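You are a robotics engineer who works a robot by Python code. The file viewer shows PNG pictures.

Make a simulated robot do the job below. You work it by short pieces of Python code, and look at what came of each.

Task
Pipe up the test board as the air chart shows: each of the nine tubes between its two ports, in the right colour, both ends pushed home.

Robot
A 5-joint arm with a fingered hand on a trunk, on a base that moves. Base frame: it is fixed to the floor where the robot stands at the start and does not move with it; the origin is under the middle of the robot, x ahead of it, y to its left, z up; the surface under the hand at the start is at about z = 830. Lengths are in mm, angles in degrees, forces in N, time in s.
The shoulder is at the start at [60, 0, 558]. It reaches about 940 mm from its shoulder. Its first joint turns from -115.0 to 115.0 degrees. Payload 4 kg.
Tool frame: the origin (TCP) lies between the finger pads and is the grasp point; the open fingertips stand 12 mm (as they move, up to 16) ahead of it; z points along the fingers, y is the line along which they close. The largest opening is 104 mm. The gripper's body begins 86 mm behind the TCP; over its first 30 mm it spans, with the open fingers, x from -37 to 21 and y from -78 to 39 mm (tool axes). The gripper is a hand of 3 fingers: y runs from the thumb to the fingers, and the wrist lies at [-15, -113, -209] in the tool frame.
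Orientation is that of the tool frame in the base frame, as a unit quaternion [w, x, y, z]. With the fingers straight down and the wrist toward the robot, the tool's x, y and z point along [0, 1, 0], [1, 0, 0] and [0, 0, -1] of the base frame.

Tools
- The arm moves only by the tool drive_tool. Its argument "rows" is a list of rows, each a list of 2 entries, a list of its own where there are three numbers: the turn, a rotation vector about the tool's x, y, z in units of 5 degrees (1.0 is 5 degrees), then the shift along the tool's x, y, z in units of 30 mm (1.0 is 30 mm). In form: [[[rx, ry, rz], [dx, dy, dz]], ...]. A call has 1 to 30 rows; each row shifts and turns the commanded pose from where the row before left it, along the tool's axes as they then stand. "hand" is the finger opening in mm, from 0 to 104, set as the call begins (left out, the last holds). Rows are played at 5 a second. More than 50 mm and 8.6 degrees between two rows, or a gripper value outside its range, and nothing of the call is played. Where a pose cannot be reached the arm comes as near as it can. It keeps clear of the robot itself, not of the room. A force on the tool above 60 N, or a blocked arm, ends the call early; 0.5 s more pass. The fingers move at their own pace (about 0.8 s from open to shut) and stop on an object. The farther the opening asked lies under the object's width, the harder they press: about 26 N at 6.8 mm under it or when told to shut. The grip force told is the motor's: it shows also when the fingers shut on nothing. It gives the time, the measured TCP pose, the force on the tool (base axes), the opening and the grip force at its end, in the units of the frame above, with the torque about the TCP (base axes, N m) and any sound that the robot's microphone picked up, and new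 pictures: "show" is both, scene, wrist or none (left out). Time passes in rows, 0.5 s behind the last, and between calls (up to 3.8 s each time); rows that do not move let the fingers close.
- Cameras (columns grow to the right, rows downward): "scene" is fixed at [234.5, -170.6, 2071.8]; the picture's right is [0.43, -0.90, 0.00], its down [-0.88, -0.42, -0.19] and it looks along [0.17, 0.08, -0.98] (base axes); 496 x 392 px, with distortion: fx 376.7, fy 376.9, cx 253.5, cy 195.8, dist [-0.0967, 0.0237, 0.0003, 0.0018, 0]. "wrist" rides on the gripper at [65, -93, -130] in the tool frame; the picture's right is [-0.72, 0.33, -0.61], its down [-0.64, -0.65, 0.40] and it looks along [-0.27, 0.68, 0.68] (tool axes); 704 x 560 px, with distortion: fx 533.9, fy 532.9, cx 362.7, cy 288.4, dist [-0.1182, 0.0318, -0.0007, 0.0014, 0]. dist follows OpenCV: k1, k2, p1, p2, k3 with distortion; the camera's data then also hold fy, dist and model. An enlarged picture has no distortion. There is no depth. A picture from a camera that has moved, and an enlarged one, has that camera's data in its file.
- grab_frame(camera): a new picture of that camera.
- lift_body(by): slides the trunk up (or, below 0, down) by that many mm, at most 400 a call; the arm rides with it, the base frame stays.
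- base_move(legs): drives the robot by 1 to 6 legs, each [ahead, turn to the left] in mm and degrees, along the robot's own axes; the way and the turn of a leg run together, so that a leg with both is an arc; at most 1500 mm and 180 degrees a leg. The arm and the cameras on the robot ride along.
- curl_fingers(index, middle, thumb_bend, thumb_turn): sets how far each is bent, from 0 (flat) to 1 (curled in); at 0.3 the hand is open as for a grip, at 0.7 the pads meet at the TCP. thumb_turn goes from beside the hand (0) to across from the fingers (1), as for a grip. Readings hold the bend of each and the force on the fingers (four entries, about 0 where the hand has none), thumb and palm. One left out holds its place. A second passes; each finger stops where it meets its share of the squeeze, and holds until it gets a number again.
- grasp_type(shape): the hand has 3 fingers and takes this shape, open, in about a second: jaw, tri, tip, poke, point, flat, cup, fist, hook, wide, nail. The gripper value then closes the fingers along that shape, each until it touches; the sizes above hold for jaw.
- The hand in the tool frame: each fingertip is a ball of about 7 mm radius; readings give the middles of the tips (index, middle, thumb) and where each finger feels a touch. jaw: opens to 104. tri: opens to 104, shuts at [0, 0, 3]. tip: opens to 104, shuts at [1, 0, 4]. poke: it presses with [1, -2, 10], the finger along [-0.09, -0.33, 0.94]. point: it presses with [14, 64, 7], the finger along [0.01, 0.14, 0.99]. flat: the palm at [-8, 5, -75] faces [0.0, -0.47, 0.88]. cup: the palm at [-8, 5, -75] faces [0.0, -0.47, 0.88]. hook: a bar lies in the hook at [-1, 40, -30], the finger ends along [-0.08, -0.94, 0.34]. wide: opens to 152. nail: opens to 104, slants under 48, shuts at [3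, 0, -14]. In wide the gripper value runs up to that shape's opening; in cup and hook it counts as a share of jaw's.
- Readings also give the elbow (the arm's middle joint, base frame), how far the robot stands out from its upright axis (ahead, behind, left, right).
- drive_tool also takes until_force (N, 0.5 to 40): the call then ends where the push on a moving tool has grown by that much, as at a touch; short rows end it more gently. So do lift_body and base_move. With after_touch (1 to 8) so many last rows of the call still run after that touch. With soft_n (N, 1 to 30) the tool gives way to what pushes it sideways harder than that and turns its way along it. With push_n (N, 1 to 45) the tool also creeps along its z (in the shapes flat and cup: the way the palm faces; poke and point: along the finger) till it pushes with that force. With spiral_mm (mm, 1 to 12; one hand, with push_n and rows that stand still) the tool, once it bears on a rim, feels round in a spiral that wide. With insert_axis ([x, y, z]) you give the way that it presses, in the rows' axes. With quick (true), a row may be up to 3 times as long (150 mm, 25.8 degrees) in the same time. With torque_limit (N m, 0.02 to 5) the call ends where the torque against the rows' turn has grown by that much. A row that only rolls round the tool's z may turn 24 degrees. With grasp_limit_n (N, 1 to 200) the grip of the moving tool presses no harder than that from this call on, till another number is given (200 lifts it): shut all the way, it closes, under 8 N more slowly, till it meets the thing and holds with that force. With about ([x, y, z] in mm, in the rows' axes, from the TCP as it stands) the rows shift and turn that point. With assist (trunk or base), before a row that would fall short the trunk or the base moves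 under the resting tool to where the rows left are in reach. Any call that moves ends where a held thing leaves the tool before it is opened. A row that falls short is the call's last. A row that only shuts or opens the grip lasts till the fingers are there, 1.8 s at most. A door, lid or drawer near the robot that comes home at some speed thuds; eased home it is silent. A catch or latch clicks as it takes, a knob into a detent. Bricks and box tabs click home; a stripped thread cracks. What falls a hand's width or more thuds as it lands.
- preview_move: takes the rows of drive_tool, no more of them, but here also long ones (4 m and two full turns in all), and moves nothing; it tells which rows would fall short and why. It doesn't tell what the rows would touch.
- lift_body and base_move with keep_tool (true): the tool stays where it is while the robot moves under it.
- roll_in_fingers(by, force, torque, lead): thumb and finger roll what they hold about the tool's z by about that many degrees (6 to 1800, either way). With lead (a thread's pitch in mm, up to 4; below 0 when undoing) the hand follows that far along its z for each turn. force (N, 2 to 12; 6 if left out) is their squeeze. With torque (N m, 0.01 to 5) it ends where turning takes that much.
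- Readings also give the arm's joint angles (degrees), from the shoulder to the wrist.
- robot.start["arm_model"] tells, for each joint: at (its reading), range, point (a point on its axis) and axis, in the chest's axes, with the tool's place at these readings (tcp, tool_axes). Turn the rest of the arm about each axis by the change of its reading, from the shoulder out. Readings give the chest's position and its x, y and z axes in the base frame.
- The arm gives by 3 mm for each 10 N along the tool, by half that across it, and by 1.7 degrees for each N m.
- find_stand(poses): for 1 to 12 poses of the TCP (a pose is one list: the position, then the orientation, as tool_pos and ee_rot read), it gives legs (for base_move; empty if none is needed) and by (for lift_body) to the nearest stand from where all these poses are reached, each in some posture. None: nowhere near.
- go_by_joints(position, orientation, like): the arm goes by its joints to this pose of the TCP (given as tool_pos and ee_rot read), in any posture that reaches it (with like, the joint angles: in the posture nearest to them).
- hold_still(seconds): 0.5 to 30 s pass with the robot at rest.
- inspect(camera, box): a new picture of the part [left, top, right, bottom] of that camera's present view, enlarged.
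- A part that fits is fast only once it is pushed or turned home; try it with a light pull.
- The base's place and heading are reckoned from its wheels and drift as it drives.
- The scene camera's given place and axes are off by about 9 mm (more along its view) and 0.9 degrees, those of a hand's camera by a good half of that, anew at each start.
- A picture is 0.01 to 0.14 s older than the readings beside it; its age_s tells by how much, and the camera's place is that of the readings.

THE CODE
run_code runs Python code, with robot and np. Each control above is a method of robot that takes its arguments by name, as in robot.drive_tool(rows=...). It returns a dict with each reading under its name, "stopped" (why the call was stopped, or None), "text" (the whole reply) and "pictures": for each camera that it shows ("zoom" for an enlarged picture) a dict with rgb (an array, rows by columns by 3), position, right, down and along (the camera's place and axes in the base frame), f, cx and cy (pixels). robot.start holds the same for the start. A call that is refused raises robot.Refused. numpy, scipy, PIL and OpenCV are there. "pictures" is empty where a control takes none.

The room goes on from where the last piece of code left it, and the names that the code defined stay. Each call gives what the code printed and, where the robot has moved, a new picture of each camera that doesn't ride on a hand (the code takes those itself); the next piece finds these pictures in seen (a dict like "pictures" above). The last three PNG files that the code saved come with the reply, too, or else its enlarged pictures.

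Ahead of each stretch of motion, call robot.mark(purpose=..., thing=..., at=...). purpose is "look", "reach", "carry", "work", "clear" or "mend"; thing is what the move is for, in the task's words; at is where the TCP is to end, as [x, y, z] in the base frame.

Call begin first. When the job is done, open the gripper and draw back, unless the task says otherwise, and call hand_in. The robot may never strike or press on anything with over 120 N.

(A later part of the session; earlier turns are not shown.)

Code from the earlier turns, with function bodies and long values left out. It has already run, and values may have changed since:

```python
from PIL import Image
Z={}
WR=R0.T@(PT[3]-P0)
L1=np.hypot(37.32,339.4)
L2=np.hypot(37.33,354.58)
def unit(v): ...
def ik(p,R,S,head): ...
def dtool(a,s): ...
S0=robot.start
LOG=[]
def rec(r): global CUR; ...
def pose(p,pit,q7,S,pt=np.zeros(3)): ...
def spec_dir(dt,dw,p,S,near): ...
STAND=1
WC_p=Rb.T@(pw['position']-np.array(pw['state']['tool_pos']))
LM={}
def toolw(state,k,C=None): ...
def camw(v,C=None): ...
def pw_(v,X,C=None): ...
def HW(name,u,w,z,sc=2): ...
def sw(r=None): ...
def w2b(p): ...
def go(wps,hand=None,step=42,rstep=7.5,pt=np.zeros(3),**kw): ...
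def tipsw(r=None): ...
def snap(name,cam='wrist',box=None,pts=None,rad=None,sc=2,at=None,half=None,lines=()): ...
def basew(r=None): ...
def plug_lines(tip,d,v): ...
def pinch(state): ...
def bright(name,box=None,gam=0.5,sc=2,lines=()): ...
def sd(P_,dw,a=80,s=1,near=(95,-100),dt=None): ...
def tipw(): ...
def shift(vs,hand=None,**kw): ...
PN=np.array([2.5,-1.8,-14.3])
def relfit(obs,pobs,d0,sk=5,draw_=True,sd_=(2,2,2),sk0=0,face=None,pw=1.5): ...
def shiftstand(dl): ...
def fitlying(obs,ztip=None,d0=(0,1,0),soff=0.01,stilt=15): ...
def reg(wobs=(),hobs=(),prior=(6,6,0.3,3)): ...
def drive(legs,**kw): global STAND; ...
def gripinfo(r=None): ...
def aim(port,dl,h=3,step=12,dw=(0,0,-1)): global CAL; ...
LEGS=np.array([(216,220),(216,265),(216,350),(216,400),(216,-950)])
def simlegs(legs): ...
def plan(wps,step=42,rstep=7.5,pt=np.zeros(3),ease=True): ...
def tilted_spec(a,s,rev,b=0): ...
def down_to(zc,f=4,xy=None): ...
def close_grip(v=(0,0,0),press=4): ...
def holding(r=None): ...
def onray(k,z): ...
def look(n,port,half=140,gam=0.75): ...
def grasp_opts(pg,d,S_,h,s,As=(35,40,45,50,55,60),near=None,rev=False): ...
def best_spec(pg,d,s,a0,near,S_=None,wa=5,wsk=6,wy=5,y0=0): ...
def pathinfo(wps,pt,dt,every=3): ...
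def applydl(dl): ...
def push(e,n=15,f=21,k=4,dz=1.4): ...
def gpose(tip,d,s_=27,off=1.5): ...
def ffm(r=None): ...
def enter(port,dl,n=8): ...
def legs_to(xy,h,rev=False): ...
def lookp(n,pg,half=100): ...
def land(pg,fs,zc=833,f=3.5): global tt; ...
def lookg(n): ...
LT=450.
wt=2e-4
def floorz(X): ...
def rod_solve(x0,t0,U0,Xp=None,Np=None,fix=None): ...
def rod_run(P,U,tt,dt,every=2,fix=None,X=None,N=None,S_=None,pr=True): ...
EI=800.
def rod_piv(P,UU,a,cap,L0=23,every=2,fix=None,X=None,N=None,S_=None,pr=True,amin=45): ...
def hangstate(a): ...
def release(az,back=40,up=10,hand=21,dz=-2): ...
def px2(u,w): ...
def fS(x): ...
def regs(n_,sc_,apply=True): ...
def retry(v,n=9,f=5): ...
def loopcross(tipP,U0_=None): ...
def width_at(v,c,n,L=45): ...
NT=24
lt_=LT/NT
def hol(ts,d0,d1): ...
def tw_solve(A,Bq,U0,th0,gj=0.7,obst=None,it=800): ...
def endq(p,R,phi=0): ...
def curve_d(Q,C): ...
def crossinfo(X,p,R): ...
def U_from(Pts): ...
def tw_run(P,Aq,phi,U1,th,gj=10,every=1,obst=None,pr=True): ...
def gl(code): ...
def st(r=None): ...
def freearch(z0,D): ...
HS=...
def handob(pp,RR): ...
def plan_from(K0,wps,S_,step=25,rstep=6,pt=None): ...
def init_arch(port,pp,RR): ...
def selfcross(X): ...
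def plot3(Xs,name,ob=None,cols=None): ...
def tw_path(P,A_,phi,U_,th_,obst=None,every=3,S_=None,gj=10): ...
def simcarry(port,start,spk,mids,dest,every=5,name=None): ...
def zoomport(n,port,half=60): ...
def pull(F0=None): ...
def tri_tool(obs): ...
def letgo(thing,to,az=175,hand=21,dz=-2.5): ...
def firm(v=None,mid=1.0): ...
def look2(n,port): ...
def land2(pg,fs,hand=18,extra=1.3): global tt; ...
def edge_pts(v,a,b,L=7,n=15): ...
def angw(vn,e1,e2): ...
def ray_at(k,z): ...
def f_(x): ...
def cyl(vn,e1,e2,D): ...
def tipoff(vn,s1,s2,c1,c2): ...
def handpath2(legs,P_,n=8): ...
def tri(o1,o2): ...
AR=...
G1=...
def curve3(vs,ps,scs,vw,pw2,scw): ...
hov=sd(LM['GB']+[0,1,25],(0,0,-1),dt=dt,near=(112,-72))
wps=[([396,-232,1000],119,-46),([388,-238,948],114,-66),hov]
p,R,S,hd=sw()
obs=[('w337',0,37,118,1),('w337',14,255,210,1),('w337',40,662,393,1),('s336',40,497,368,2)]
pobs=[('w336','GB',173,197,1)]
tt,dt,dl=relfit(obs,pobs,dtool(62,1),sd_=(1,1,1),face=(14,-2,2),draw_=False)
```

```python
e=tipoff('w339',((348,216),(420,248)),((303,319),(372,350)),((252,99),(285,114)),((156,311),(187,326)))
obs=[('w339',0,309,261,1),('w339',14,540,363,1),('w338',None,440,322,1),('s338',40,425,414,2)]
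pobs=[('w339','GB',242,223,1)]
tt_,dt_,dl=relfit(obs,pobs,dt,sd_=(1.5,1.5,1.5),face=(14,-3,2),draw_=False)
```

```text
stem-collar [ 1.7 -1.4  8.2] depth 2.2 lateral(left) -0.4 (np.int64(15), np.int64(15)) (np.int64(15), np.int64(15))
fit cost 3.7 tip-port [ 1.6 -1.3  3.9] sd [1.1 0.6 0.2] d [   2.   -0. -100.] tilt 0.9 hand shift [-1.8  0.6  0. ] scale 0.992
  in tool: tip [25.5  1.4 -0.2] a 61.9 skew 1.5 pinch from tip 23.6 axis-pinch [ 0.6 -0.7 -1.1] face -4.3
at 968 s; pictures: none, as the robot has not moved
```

```python
tt,dt=tt_,dt_
r=enter('GB',dl,n=8); zoomport(340,'GB')
```

```text
[-1.6  1.3 -3.9]
t 969.8 stop stopped in row 7: the force on the tool changed by as much as was asked; the commanded pose now lies on the row's line, as far along as the tool got | p [ 390.4 -252.   900.9] spec [112.1 -73.3] F [-0.1 -0.3  1.1] M [-23. -22.   0.] gap 5.6 grip 20.0 ff [20.5, 0.1, 0.0, 0.1, 20.2, 0.0]
   > touch: [[4.3, 7.4, -10.3], -, [4.0, -4.3, -11.2]]
   > joints allow a turn about the tool's z of: [0.0, 0.0]
   > stopped in row 7: the force on the tool changed by as much as was asked; the commanded pose now lies on the row's line, as far along as the tool got
969.8 gap 5.6 grip 20.0 ff 20.5 20.2 balls 21.0 touch-centre [0.7 1.1 4.8]
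tip [-0.5  1.8 -0.2] pinch [ 0.2  1.6 23.7]
at 970 s; pictures: scene, w340b.png
```

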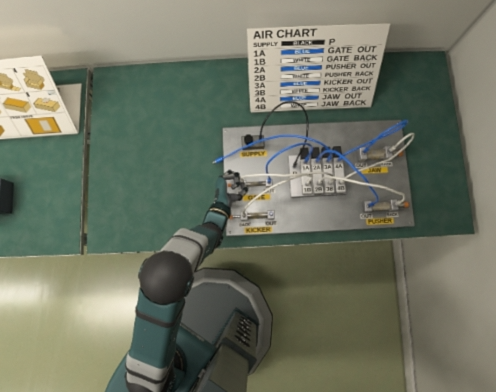

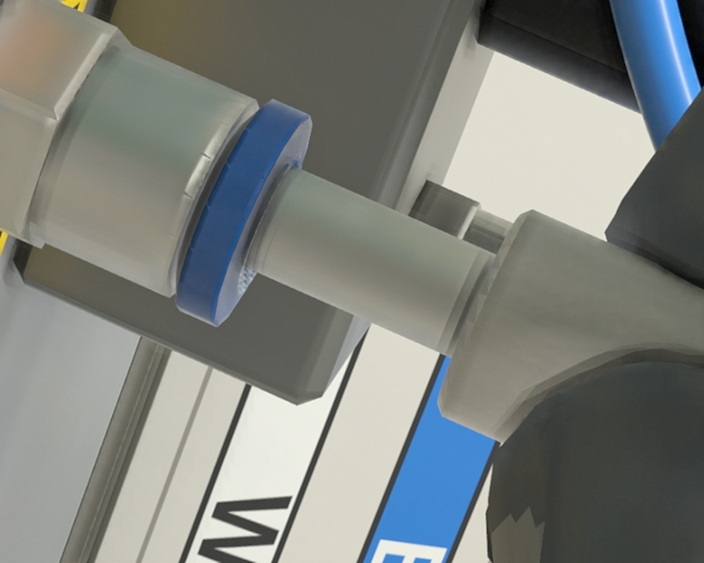

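```python
import inspect
robot.mark(purpose='work',thing='white tube 1B, push plug into GATE BACK',at=w2b(sw()[0]+[0,0,-14]))
r=push([-0.3,-1.0],n=6,f=9,dz=1.3,k=2); print(tipw()-LM['GB']); zoomport(341,'GB')
```

```text
t 971.3 stop None | p [ 390.  -252.4  893.9] spec [112.  -73.1] F [ 0.2 -0.2  1.9] M [  5.   9. -10.] gap 5.7 grip 20.6 ff [20.6, 0.0, 0.1, 0.0, 20.4, 0.0]
   > touch: [[3.6, 6.2, -10.1], -, [3.8, -4.2, -10.8]]
   > joints allow a turn about the tool's z of: [0.0, 0.0]
971.3 gap 5.7 grip 20.6 ff 20.6 20.4 balls 21.0 touch-centre [0.2 0.6 5.1]
[-0.8  1.5 -7.2]
at 971 s; pictures: scene, w341b.png
```

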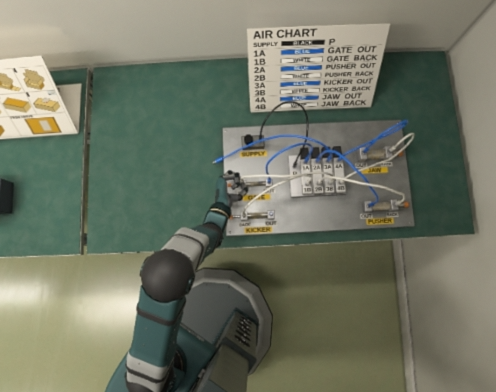

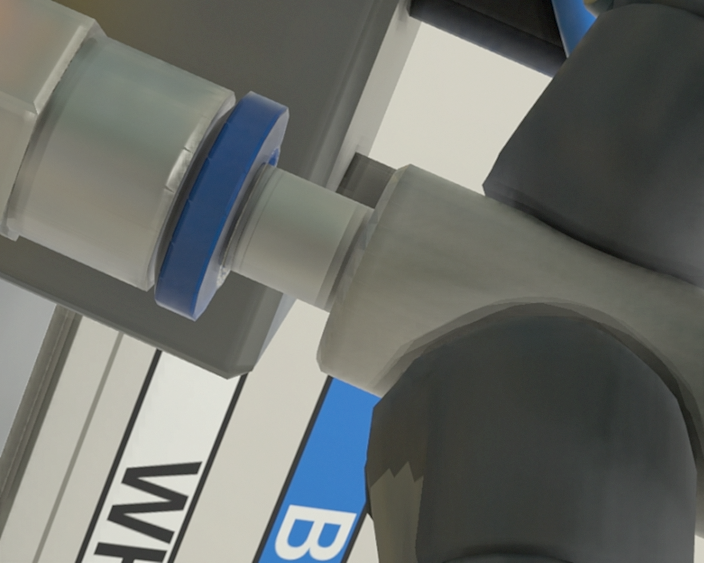

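```python
r=push([0,0],n=11,f=18); print(tipw()-LM['GB']); zoomport(342,'GB')
```

```text
t 973.8 stop None | p [ 391.3 -252.9  884.1] spec [111.8 -73.1] F [-0.1 -2.5 16.7] M [140.  27.  10.] gap 6.1 grip 23.0 ff [22.4, 0.0, 0.0, 0.0, 23.3, 0.1]
   > touch: [[2.3, 6.7, -9.8], -, [2.9, -3.8, -10.2]]
   > joints allow a turn about the tool's z of: [0.0, 0.0]
   > heard: snap
973.8 gap 6.1 grip 23.0 ff 22.4 23.3 balls 21.5 touch-centre [-0.1  1.3  5.2]
[  0.6   1.1 -17. ]
at 974 s; pictures: scene, w342b.png
```

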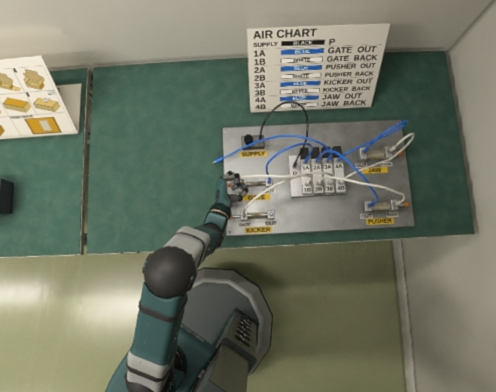

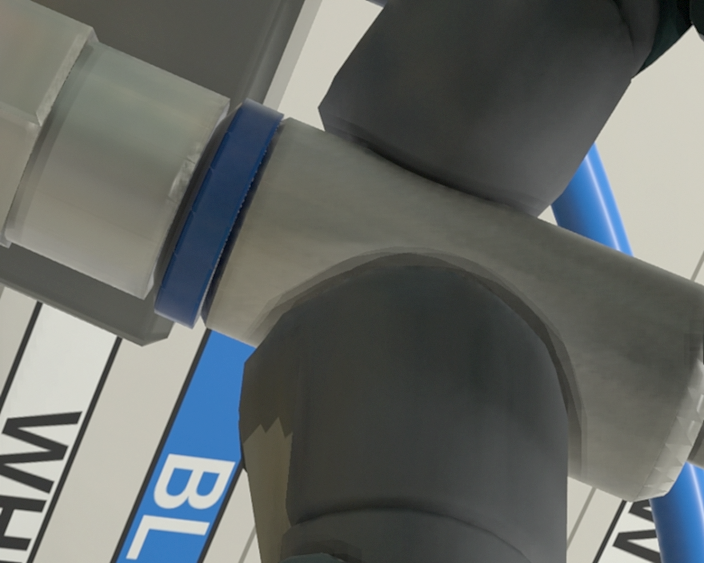

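```python
robot.mark(purpose='work',thing='white tube 1B, light pull at GATE BACK',at=w2b(sw()[0]+[0,0,10]))
r=pull(F0=13); gripinfo(); zoomport(343,'GB')
```

```text
t 975.1 stop None | p [ 391.4 -254.   884.9] spec [112.2 -73.3] F [ 1.2 -0.2 -5.2] M [-68. -20. -30.] gap 5.6 grip 20.8 ff [21.1, 0.1, 0.0, 0.1, 20.3, 0.1]
   > mean force: [1.1, -0.73, -5.36]
   > touch: [[4.1, 5.4, -8.9], -, [2.1, -3.6, -11.2]]
   > joints allow a turn about the tool's z of: [0.0, 0.0]
975.1 gap 5.6 grip 20.8 ff 21.1 20.3 balls 20.8 touch-centre [-0.2  0.4  5.1]
at 975 s; pictures: scene, w343b.png
```

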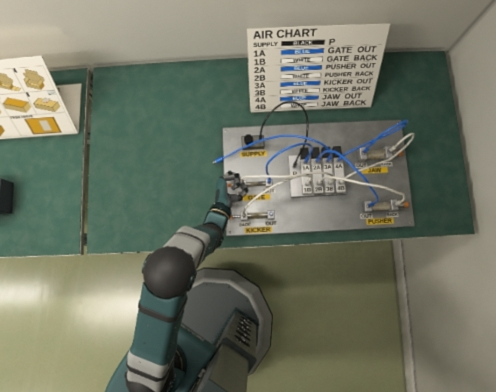

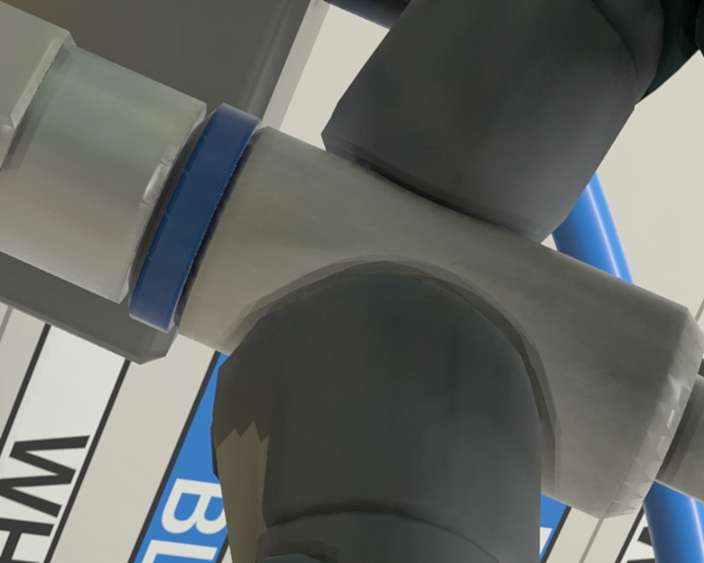

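```python
snap('s344','scene',at=np.array([472,-160,840.]),half=30)
snap('s345','scene',at=np.array([440,-340,900.]),half=80)
```

```text
at 975 s; pictures: s344.png, s345.png
```

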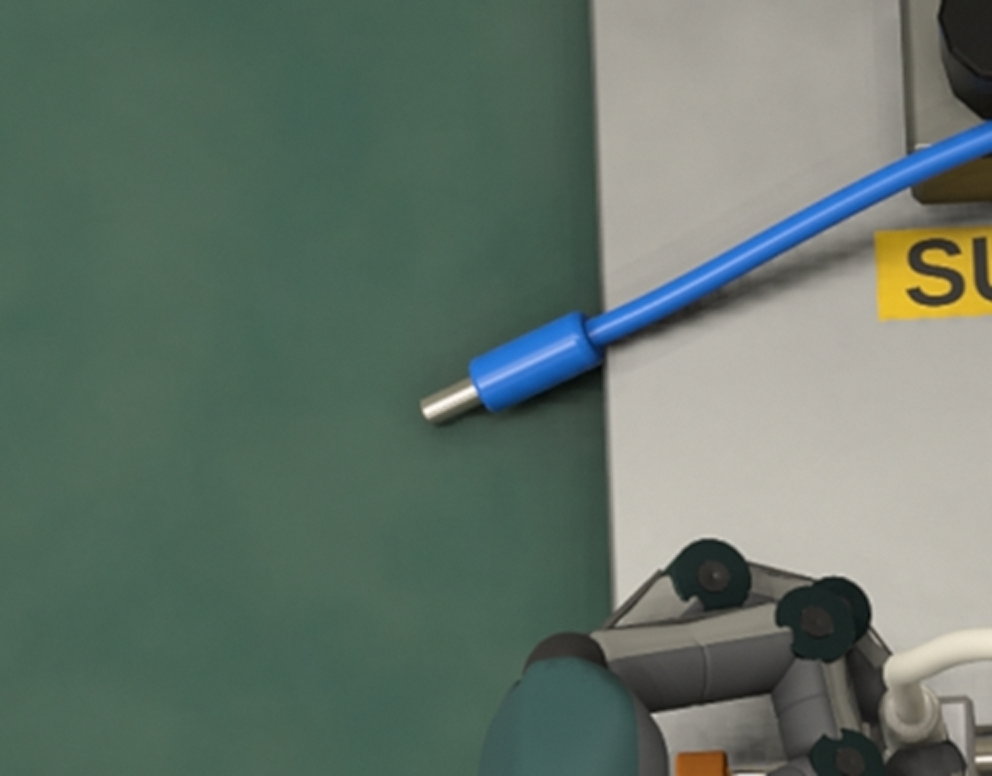

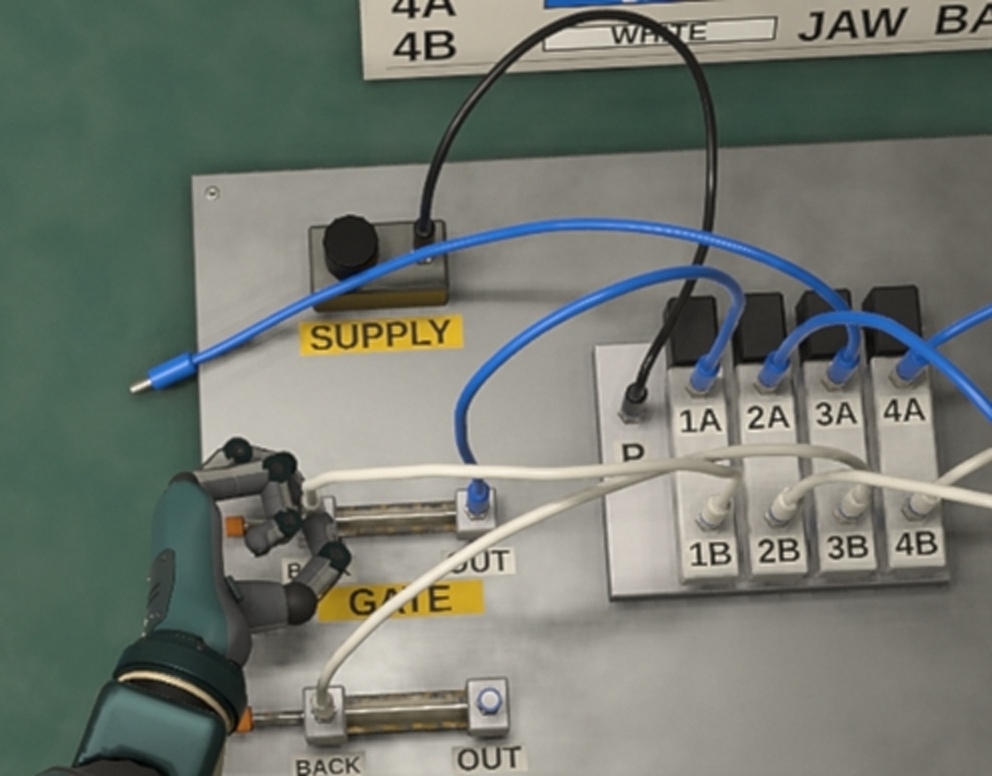

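```python
tip,d=fitlying([('s344',0,426,411,2),('s344',14,482,387,2),('s344',40,592,337,2)],ztip=831)
p,R,S,hd=sw(); print(p,S,hd,basew())
v=dict(S0['pictures']['wrist']); v.update(cam='wrist',state=LOG[-1],stand=STAND); print(pw_(v,[tip,tip-40*d]))
snap('w344',sc=None); bright('w344',sc=2,gam=0.8,lines=plug_lines(tip,d,Z['w344']))
print(tipsw(), CUR['fingertips'])
print(HW('s344',605,345,838),HW('s344',592,10,838),HW('s344',612,600,838))
```

```text
cost 1.4 tip [ 469.6 -144.   834. ] az 105.9 elev -19.8 centre [ 476.6 -168.4  843.1] woff [-0.  0. -0.]
[ 391.4 -254.   884.9] [-121.6    0.1 1129.6] 52.23748928697967 (array([-158.4,  -47.4]), np.float64(52.23748928697967))
[[380.4  30.9]
 [383.4 125.9]]
[[ 394.6 -236.1  887.9]
 [ 365.5 -216.3  920. ]
 [ 375.7 -244.6  889.9]] [[3.9, 10.8, -14.3], [-10.1, -6.8, -56.3], [2.8, -9.9, -15.9]]
[ 480.8 -181.8  838. ] [ 552.8 -181.8  838. ] [ 426.9 -181.2  838. ]
at 975 s; pictures: w344b.png
```

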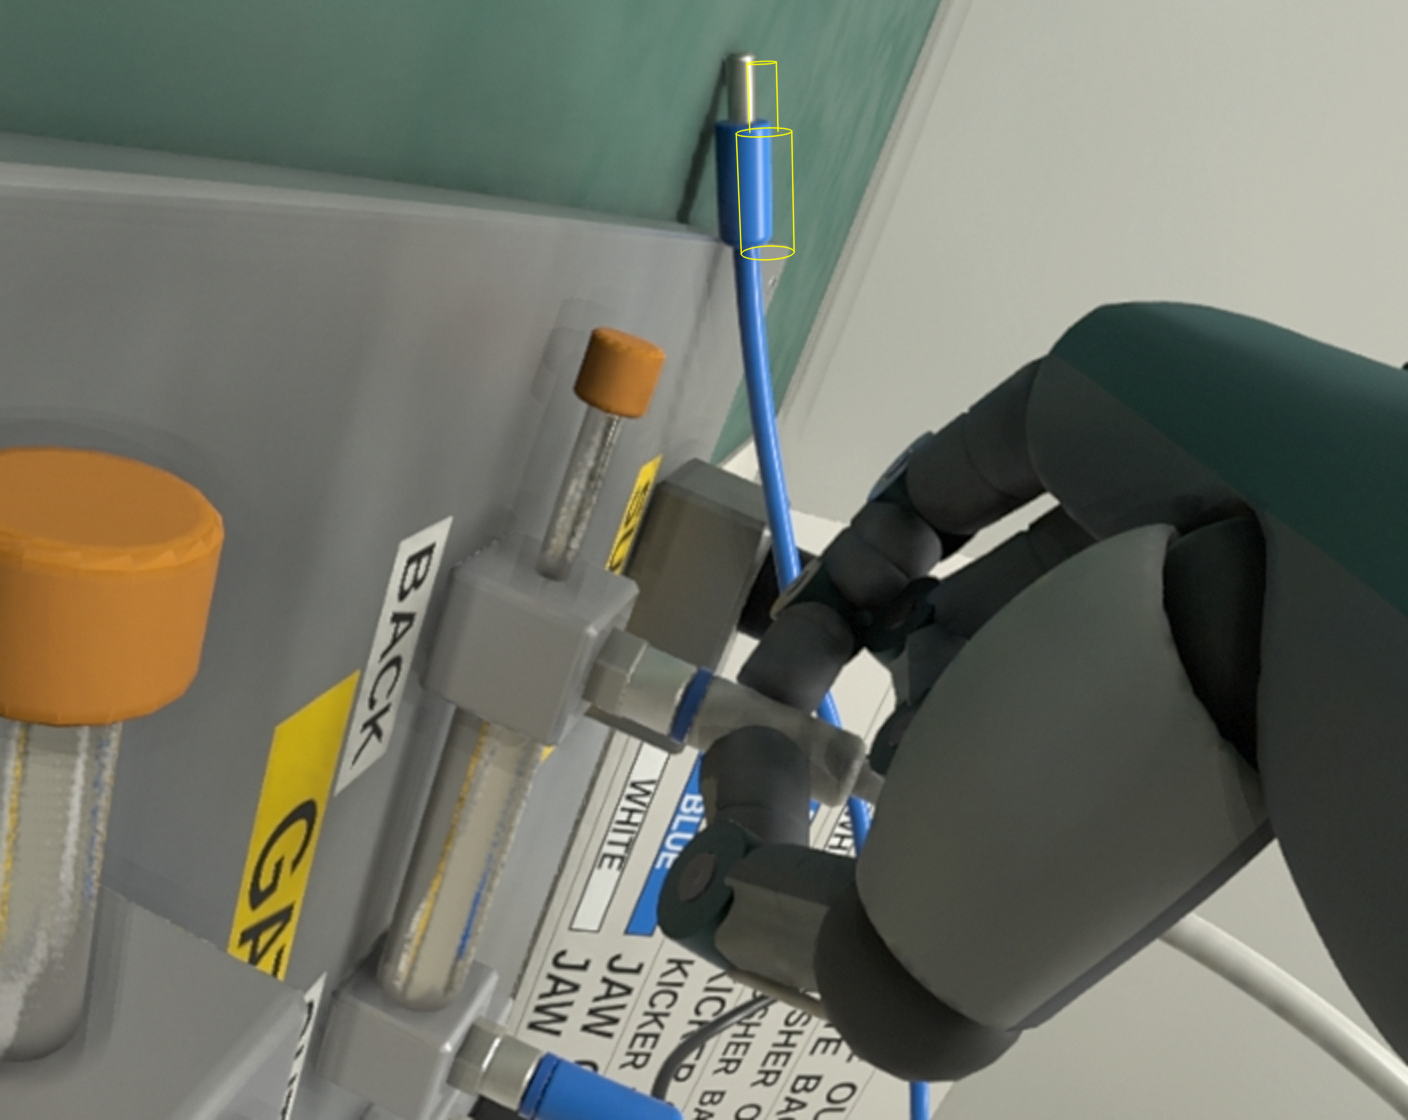

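```python
snap('w345',box=[270,0,470,158],sc=None); bright('w345',sc=1,gam=0.7); print(Z['w345']['rgb'].shape)
```

```text
(563, 704, 3)
at 975 s; pictures: w345b.png
```

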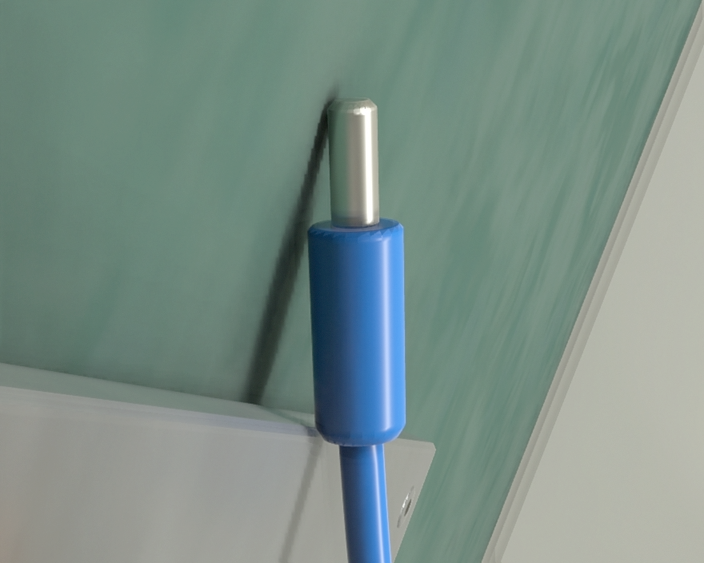

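```python
tip,d=fitlying([('s344',0,426,411,2),('s344',14,482,387,2),('s344',40,592,337,2),('w345',0,353,103,1),('w345',14,356,230,1),('w345',40,361,437,1)],ztip=831,soff=3)
print(HS.round(0)); print(PN,WR,WC_p,tt,dt)
```

```text
cost 3.1 tip [ 469.6 -143.9  833.9] az 106.3 elev -18.8 centre [ 476.8 -168.4  842.6] woff [-0.8 -0.2 -4.2]
[[   4.    9.  -14.    7.]
 [   5.   19.  -24.    8.]
 [   6.   29.  -35.    9.]
 [   7.   34.  -50.    9.]
 [   7.   36.  -66.   10.]
 [   0.   34.  -85.   14.]
 [ -10.   12.  -30.    8.]
 [ -10.   -2.  -55.    8.]
 [ -11.   25.  -50.    9.]
 [   3.  -11.  -15.    7.]
 [   3.  -21.  -23.    8.]
 [   2.  -32.  -32.    9.]
 [   0.  -42.  -48.   10.]
 [  -2.  -48.  -66.   13.]
 [  -5.  -45.  -88.   18.]
 [  -5.   12. -100.   24.]
 [  -6.  -15. -108.   26.]
 [  -8.  -38. -125.   28.]
 [ -10.  -60. -150.   33.]
 [ -12.  -85. -178.   38.]
 [ -15. -113. -209.   45.]
 [  65.  -93. -130.   14.]
 [  40.  -85. -145.   12.]]
[  2.5  -1.8 -14.3] [ -15.1 -113.5 -209.2] [  66.2  -92.3 -132.5] [25.5  1.4 -0.2] [0.9 0.  0.5]
at 975 s; pictures: none, as the robot has not moved
```

```python
print([k for k in Z][-45:])
print(LOG[-1].keys())
for i in range(len(LOG)-26,len(LOG)):
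    r=LOG[i]; p,R=toolw(r,STAND); print(i,r['clock'],np.round(p+R@PN,1),'z',np.round(R[:,2],2),'y',np.round(R[:,1],2),'F',r['wrist_force'],'gap',r['finger_gap'],'grip',r['grip_force'],r['finger forces'],r['stopped'] and r['stopped'][:30])
```

```text
['w319', 's319', 'w320', 's320', 's321', 'w321', 's322', 'w322', 'w323', 's323', 'w323a', 'w324', 's324', 'w325', 's325', 'w326', 'w327', 'w328', 'w329', 'w330', 's330', 'w331', 's331', 'w332', 's332', 'w333', 's333', 's334', 's335', 'w335', 'w336', 's336', 'w336a', 'w337', 'w338', 's338', 'w339', 'w340', 'w341', 'w342', 'w343', 's344', 's345', 'w344', 'w345']
dict_keys(['stopped', 'text', 'clock', 'tool_pos', 'ee_rot', 'wrist_force', 'mean force', 'ft_torque', 'finger_gap', 'grip_force', 'shape', 'bend', 'finger forces', 'fingertips', 'touch', 'joint angles', 'elbow', "joints allow a turn about the tool's z of", 'trunk travel left (down, up)', 'robot x, y, heading', 'stands out', 'chest position', 'chest axes'])
416 917.4 [293.1 166.3 836.4] z [-0.6 -0.1 -0.8] y [-0.2  1.  -0. ] F [1.3, 0.3, 2.4] gap 10.0 grip 13.5 [10.8, 0.1, 0.1, 0.0, 13.1, 0.0] None
417 918.1 [291.3 167.6 834.7] z [-0.6 -0.1 -0.8] y [-0.2  1.  -0. ] F [0.6, -1.7, 3.7] gap 8.4 grip 26.0 [22.8, 0.0, 0.0, 0.1, 22.8, 0.0] None
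418 919.0 [291.2 167.7 834.7] z [-0.6 -0.1 -0.8] y [-0.2  1.  -0. ] F [2.2, -1.1, 3.7] gap 5.9 grip 22.5 [22.5, 0.1, 0.0, 0.0, 22.9, 0.0] None
419 924.3 [ 430.1   28.2 1388.5] z [ 0.7 -0.7  0.1] y [ 0.1  0.1 -1. ] F [0.4, -0.4, -0.2] gap 4.9 grip 20.5 [22.3, 0.0, 0.0, 0.0, 20.3, 0.0] None
420 929.8 [ 356.4 -175.8 1390.4] z [0.9 0.3 0. ] y [-0.   0.2 -1. ] F [-0.4, 0.2, -0.4] gap 4.8 grip 21.1 [22.0, 0.1, 0.1, 0.1, 20.2, 0.0] None
421 938.2 [ 368.9 -442.5  950.1] z [ 0.8 -0.6 -0.4] y [ 0.6  0.8 -0. ] F [-1.4, 0.0, -0.5] gap 4.8 grip 21.3 [21.3, 0.1, 0.0, 0.0, 21.3, 0.0] None
422 939.3 [ 369.  -439.5  929.3] z [ 0.7 -0.6 -0.4] y [0.6 0.8 0.1] F [-0.7, 0.2, -0.4] gap 4.8 grip 21.1 [21.3, 0.0, 0.0, 0.1, 21.4, 0.1] None
423 941.1 [ 366.8 -438.7  925.2] z [ 0.7 -0.6 -0.4] y [0.6 0.8 0.1] F [-0.5, -1.6, 0.1] gap 4.8 grip 21.0 [20.7, 0.0, 0.1, 0.0, 21.8, 0.1] stopped in row 7: the force on
424 942.7 [ 367.2 -439.   919. ] z [ 0.7 -0.6 -0.4] y [0.6 0.8 0.1] F [-2.5, -1.9, 4.3] gap 4.8 grip 22.0 [21.6, 0.0, 0.0, 0.0, 22.3, 0.1] None
425 945.2 [ 367.  -438.9  908.6] z [ 0.7 -0.5 -0.4] y [0.6 0.8 0.1] F [0.4, -1.8, 17.8] gap 5.0 grip 24.2 [24.6, 0.1, 0.0, 0.0, 24.0, 0.1] None
426 946.3 [ 368.  -438.7  912.5] z [ 0.7 -0.5 -0.4] y [0.6 0.8 0.1] F [0.4, 1.6, -4.5] gap 4.7 grip 21.8 [21.2, 0.0, 0.0, 0.0, 22.2, 0.0] None
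427 948.0 [ 319.6 -425.7  920.7] z [ 0.7 -0.5 -0.4] y [0.6 0.8 0.1] F [0.1, 0.6, -0.4] gap 19.5 grip 0.0 [0.1, 0.0, 0.0, 0.1, 0.0, 0.0] None
428 952.1 [290.7 -90.6 877.8] z [ 0.1  0.6 -0.8] y [ 1.  -0.1 -0. ] F [0.6, -0.7, 0.2] gap 18.6 grip 0.0 [0.0, 0.1, 0.1, 0.1, 0.0, 0.0] None
429 953.4 [289.  -91.3 847.9] z [ 0.1  0.6 -0.8] y [ 1.  -0.1 -0. ] F [0.2, -0.1, 0.5] gap 18.6 grip 0.1 [0.0, 0.0, 0.1, 0.0, 0.1, 0.0] None
430 955.1 [289.6 -91.3 836. ] z [ 0.1  0.6 -0.8] y [ 1.  -0.1 -0. ] F [-0.3, -0.1, 0.9] gap 17.3 grip 0.1 [1.0, 0.3, 0.0, 0.0, 0.0, 0.0] stopped in row 6: the force on
431 956.5 [289.  -93.3 836.2] z [ 0.1  0.6 -0.8] y [ 1.  -0.1 -0. ] F [-1.2, -0.6, 2.8] gap 9.8 grip 9.4 [11.9, 0.1, 0.0, 0.0, 13.1, 0.0] None
432 957.2 [289.  -93.7 836.5] z [ 0.1  0.6 -0.8] y [ 1.  -0.1 -0. ] F [-0.2, -2.0, 3.3] gap 7.8 grip 25.8 [20.7, 0.0, 0.0, 0.0, 21.6, 0.0] None
433 958.2 [289.3 -93.3 836.7] z [ 0.1  0.6 -0.8] y [ 1.  -0.1 -0. ] F [-0.2, 0.2, 3.1] gap 6.0 grip 21.7 [21.7, 0.0, 0.0, 0.0, 21.9, 0.1] None
434 961.1 [ 260.8 -208.4 1066.1] z [ 0.4 -0.  -0.9] y [0.8 0.6 0.3] F [0.6, 0.3, -0.5] gap 5.9 grip 20.0 [20.0, 0.0, 0.1, 0.0, 20.4, 0.0] None
435 964.4 [ 394.6 -261.  1063.9] z [ 0.2 -0.3 -0.9] y [ 0.9 -0.2  0.3] F [0.0, -0.5, 0.1] gap 5.8 grip 20.4 [19.9, 0.0, 0.0, 0.1, 20.2, 0.0] None
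436 967.1 [ 381.  -242.5  927.1] z [ 0.4 -0.8 -0.5] y [0.9 0.4 0. ] F [0.8, -0.2, -0.1] gap 5.7 grip 20.4 [20.2, 0.0, 0.0, 0.0, 20.0, 0.0] None
437 967.9 [ 384.7 -243.6  909.3] z [ 0.4 -0.8 -0.5] y [ 0.9  0.5 -0. ] F [-0.6, 0.1, -1.0] gap 5.7 grip 19.9 [20.1, 0.0, 0.1, 0.0, 19.9, 0.0] None
438 969.8 [ 382.6 -240.5  905.3] z [ 0.4 -0.8 -0.5] y [ 0.9  0.5 -0. ] F [0.0, -0.3, 1.1] gap 5.6 grip 20.0 [20.5, 0.1, 0.0, 0.1, 20.2, 0.0] stopped in row 7: the force on
439 971.3 [ 382.2 -240.8  898.3] z [ 0.4 -0.8 -0.5] y [ 0.9  0.5 -0. ] F [0.3, -0.1, 1.9] gap 5.7 grip 20.6 [20.6, 0.0, 0.1, 0.0, 20.4, 0.0] None
440 973.8 [ 383.5 -241.3  888.5] z [ 0.4 -0.8 -0.5] y [ 0.9  0.5 -0. ] F [1.1, -2.2, 16.7] gap 6.1 grip 23.0 [22.4, 0.0, 0.0, 0.0, 23.3, 0.1] None
441 975.1 [ 383.7 -242.4  889.3] z [ 0.4 -0.8 -0.5] y [ 0.9  0.5 -0. ] F [1.1, 0.4, -5.2] gap 5.6 grip 20.8 [21.1, 0.1, 0.0, 0.1, 20.3, 0.1] None
at 975 s; pictures: none, as the robot has not moved
```

View /tmp

```text
4.0K	/tmp
```

```python
ims=[np.asarray(Z[k]['rgb'])[:556,:704] for k in ['w330','w331','w332','w333']]
for k in ['w330','w331','w332','w333']: print(k,Z[k]['state']['clock'])
im=np.vstack([np.hstack(ims[:2]),np.hstack(ims[2:])]); Image.fromarray((255*(im/255.)**0.75).astype(np.uint8)).save('rev.png')
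for i in (428,429,430,431,432,433): print(LOG[i]['fingertips'],LOG[i]['touch'])
```

```text
w330 946.3
w331 952.1
w332 955.1
w333 958.2
Traceback (most recent call last):
  File "code480", line 4, in <module>
    for i in (428,429,430,431,432,433): print(LOG[i]['fingertips'],LOG[i]['touch'])
                                                                   ~~~~~~^^^^^^^^^
KeyError: 'touch'
at 975 s; pictures: rev.png
```

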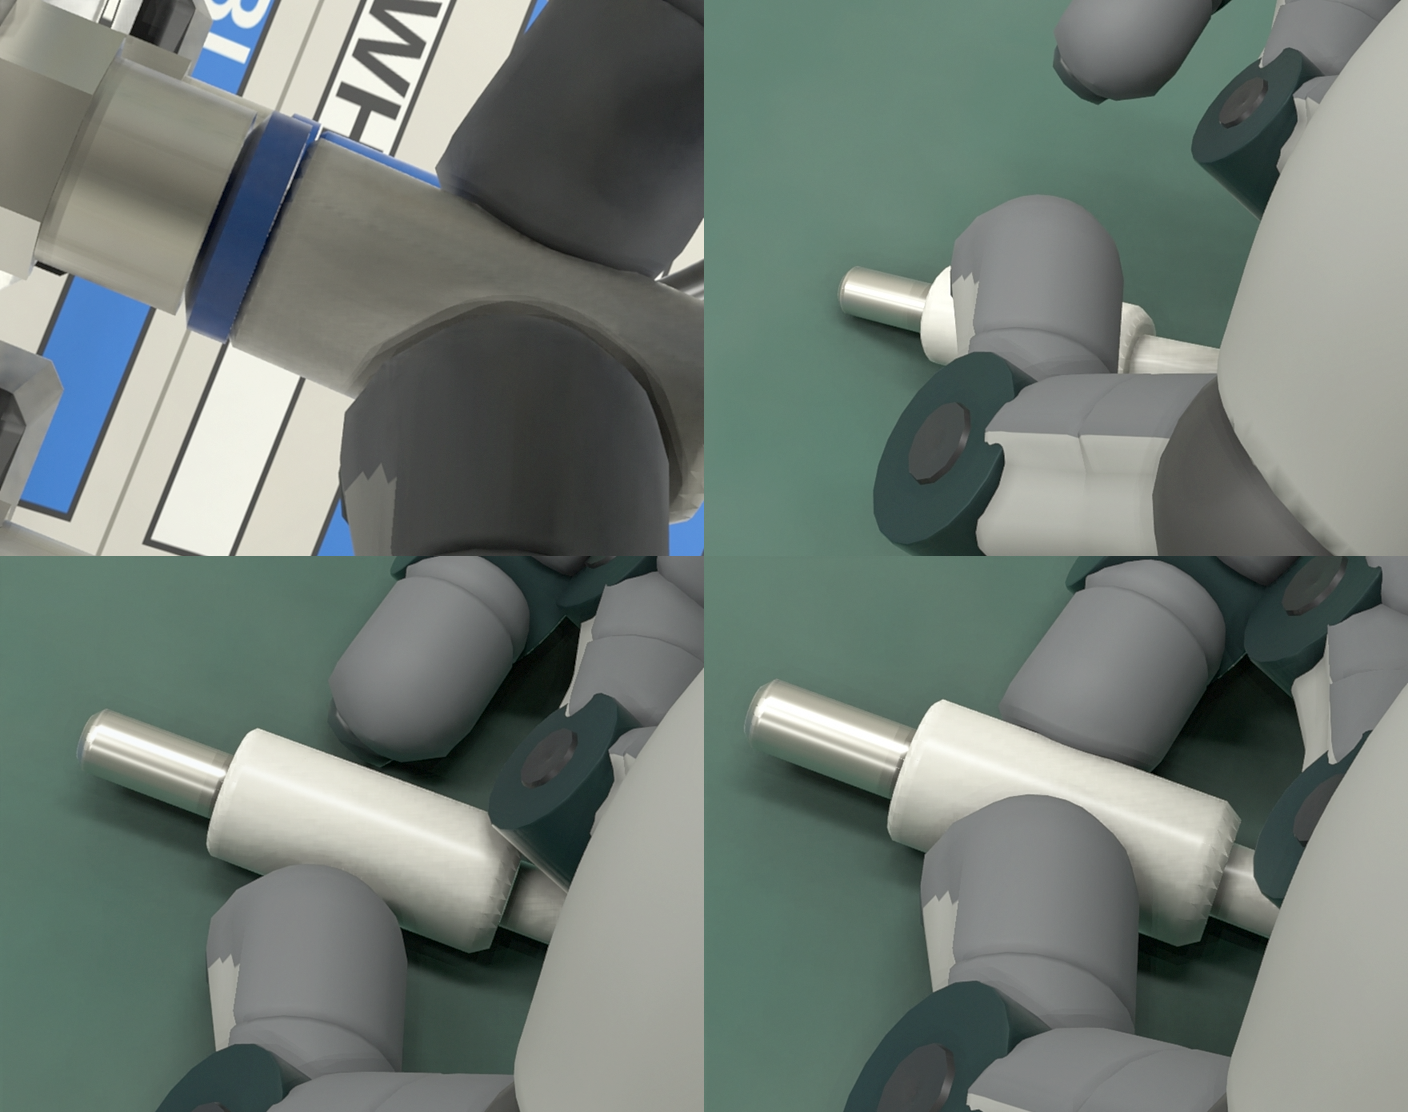

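```python
pg=tip-26*d; print(pg, LEGS)
def azel(v): return np.round([np.degrees(np.arctan2(v[1],v[0])),np.degrees(np.arcsin(unit(v)[2]))],1)
for c,h in [((-203,-466),77),((-200,-540),70),((-170,-560),60),((-170,-600),50),((-170,-620),40),((-140,-600),70)]:
    S_=np.r_[np.array(c)+60*np.array([np.cos(np.radians(h)),np.sin(np.radians(h))]),1130]
    r_=pg-S_; print('stand',c,h,'bearing %.0f dist %.0f'%(np.degrees(np.arctan2(r_[1],r_[0])),np.hypot(*r_[:2])))
    for a in (45,49):
      for sk in (0,-6):
        dtt=unit(dtool(a,1)+[0,np.tan(np.radians(sk)),0])
        v=spec_dir(dtt,d,pg,S_,(139,28)); pp,RR=pose(pg,v[0],v[1],S_,PN)
        print('   a',a,'skew',sk,np.round(v,1),'y',azel(RR[:,1]),'z',azel(RR[:,2]),'J',np.round(ik(pp,RR,S_,h)[0]) if ik(pp,RR,S_,h)[0] is not None else None)
```

```text
[ 476.5 -167.5  842.3] [[ 216  220]
 [ 216  265]
 [ 216  350]
 [ 216  400]
 [ 216 -950]]
stand (-203, -466) 77 bearing 20 dist 708
   a 45 skew 0 [177.   31.   15.5] y [-12.4 -34.4] z [164.2 -55.6] J None
   a 45 skew -6 [177.4  35.7  11.1] y [-17.3 -34.9] z [159.5 -55.1] J None
   a 49 skew 0 [176.6  27.5  12.8] y [ -9. -34.] z [167.7 -56. ] J None
   a 49 skew -6 [177.1  32.3   8.5] y [-13.9 -34.6] z [162.8 -55.4] J None
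stand (-200, -540) 70 bearing 26 dist 728
   a 45 skew 0 [159.7  30.6  14.4] y [ -2.1 -19. ] z [147.7 -68.2] J [47. 73. 46. 41. 31.]
   a 45 skew -6 [160.2  35.5  10. ] y [ -6.3 -20.2] z [141.9 -66.6] J [47. 73. 46. 41. 35.]
   a 49 skew 0 [159.4  27.2  11.6] y [  0.9 -18.2] z [152.1 -69.4] J [47. 73. 45. 41. 27.]
   a 49 skew -6 [159.9  32.1   7.3] y [ -3.4 -19.4] z [145.9 -67.7] J [47. 73. 46. 41. 32.]
stand (-170, -560) 60 bearing 29 dist 704
   a 45 skew 0 [151.9  30.5  13.1] y [  2.1 -11.9] z [131.4 -71.6] J [33. 63. 68. 21. 30.]
   a 45 skew -6 [152.3  35.3   8.7] y [ -1.9 -13.3] z [126.8 -69.3] J [34. 63. 68. 21. 35.]
   a 49 skew 0 [151.5  27.   10.3] y [  4.9 -11. ] z [134.9 -73.2] J [33. 63. 68. 21. 27.]
   a 49 skew -6 [152.   32.    6.1] y [  0.8 -12.3] z [130.  -70.9] J [34. 63. 68. 21. 32.]
stand (-170, -600) 50 bearing 32 dist 720
   a 45 skew 0 [144.1  30.3  11.3] y [ 6.2 -4.8] z [111.3 -72.1] J [20. 63. 71. 10. 30.]
   a 45 skew -6 [144.5  35.3   6.9] y [ 2.4 -6.4] z [109.7 -69.3] J [20. 63. 71. 11. 35.]
   a 49 skew 0 [143.8  26.9   8.4] y [ 8.9 -3.8] z [112.2 -74. ] J [20. 63. 70. 10. 27.]
   a 49 skew -6 [144.3  31.9   4.2] y [ 5.  -5.3] z [110.8 -71.2] J [20. 63. 71. 10. 32.]
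stand (-170, -620) 40 bearing 35 dist 729
   a 45 skew 0 [140.1  30.3  10. ] y [ 8.5 -1.1] z [101.8 -71.1] J [ 8. 64. 71.  5. 30.]
   a 45 skew -6 [140.5  35.2   5.6] y [ 4.7 -2.8] z [101.8 -68.3] J [ 8. 64. 72.  5. 35.]
   a 49 skew 0 [139.8  26.9   7.1] y [11.2 -0. ] z [101.2 -73. ] J [ 8. 64. 71.  5. 27.]
   a 49 skew -6 [140.2  31.8   2.9] y [ 7.3 -1.6] z [101.9 -70.2] J [ 8. 64. 71.  5. 32.]
stand (-140, -600) 70 bearing 32 dist 705
   a 45 skew 0 [144.6  30.3  11.4] y [ 6.  -5.2] z [112.5 -72.2] J [40. 61. 75.  9. 30.]
   a 45 skew -6 [145.   35.2   7. ] y [ 2.1 -6.8] z [110.8 -69.4] J [40. 61. 75.  9. 35.]
   a 49 skew 0 [144.3  26.9   8.6] y [ 8.7 -4.2] z [113.6 -74.1] J [40. 61. 75.  8. 27.]
   a 49 skew -6 [144.7  31.9   4.4] y [ 4.8 -5.7] z [112.  -71.3] J [40. 61. 75.  9. 32.]
at 975 s; pictures: none, as the robot has not moved
```

```python
import types
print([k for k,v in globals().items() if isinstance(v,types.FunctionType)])
print(AR.shape,G1.shape,AR[::4].round(),G1[::4].round(),NT,lt_,LT,EI,wt)
for u,w in [(310,490),(320,478),(400,472),(500,470),(600,470),(680,463),(735,472),(735,490)]:
    print((u,w),[np.round(HW('s345',u,w,z)) for z in (950,1020,1090)])
print(camw(Z['s345'])[0], L1,L2)
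```

```text
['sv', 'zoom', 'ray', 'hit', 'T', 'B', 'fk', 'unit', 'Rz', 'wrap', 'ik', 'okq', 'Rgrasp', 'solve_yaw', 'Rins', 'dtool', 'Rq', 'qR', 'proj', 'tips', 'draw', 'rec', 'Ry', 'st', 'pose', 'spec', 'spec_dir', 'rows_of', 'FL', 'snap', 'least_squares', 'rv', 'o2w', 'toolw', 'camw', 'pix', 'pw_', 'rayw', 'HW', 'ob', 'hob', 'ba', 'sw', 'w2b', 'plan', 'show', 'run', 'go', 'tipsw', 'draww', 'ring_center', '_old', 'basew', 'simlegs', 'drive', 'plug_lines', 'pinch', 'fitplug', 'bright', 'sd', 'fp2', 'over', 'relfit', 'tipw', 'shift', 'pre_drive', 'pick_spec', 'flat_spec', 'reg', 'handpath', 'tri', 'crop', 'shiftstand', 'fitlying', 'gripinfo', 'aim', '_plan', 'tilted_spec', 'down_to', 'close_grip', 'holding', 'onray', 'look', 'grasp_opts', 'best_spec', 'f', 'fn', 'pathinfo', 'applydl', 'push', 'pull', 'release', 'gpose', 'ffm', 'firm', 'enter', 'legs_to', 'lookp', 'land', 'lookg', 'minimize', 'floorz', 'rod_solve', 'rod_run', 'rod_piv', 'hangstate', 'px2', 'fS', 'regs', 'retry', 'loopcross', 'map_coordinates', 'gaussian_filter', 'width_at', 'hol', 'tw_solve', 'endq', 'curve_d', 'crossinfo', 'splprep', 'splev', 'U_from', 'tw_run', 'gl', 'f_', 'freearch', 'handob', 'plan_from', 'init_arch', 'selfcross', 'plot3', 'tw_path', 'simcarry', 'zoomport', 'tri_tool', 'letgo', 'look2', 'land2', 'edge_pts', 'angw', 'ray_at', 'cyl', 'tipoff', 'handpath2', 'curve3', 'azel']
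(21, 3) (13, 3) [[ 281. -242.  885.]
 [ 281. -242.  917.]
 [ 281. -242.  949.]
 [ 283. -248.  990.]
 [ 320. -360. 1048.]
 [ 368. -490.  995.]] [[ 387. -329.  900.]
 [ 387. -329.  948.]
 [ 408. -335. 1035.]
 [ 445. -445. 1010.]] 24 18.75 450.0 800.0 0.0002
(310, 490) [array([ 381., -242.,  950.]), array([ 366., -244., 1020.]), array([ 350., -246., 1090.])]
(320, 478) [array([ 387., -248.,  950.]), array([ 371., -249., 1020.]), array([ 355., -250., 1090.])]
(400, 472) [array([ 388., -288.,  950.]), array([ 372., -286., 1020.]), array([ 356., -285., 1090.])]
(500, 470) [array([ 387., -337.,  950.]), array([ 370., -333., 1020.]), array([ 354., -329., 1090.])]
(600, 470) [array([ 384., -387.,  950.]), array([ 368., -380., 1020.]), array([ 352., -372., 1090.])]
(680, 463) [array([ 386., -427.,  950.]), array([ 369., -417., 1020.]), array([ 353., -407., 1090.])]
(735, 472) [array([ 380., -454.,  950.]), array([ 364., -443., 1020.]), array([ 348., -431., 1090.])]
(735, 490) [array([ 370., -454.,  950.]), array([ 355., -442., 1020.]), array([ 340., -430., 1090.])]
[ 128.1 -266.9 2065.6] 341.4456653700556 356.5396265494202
at 975 s; pictures: none, as the robot has not moved
```

```python
robot.mark(purpose='clear',thing='white tube 1B at GATE BACK',at=w2b(sw()[0]+[-25,60,35]))
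p,R,S,hd=sw(); hb=-unit(np.r_[R[:2,2],0]); z_=np.array([0,0,-2.5])
r=shift([z_*0.7,z_,z_+hb*1,z_+hb*8+[0,0,3],z_+hb*20+[0,0,10],z_+hb*40+[0,0,22],z_+hb*60+[0,0,35]],hand=20)
snap('w346',sc=None); bright('w346',sc=2,gam=0.8); snap('s346','scene',at=np.array([400,-330,950.]),half=70)
```

```text
t 977.0 stop None | p [ 363.7 -199.   920.9] spec [112.1 -73.1] F [1.3 0.7 0.5] M [-22.   1. -10.] gap 20.3 grip 0.1 ff [0.1, 0.1, 0.1, 0.1, 0.0, 0.1]
   > joints allow a turn about the tool's z of: [0.0, 0.0]
at 977 s; pictures: scene, w346b.png, s346.png
```

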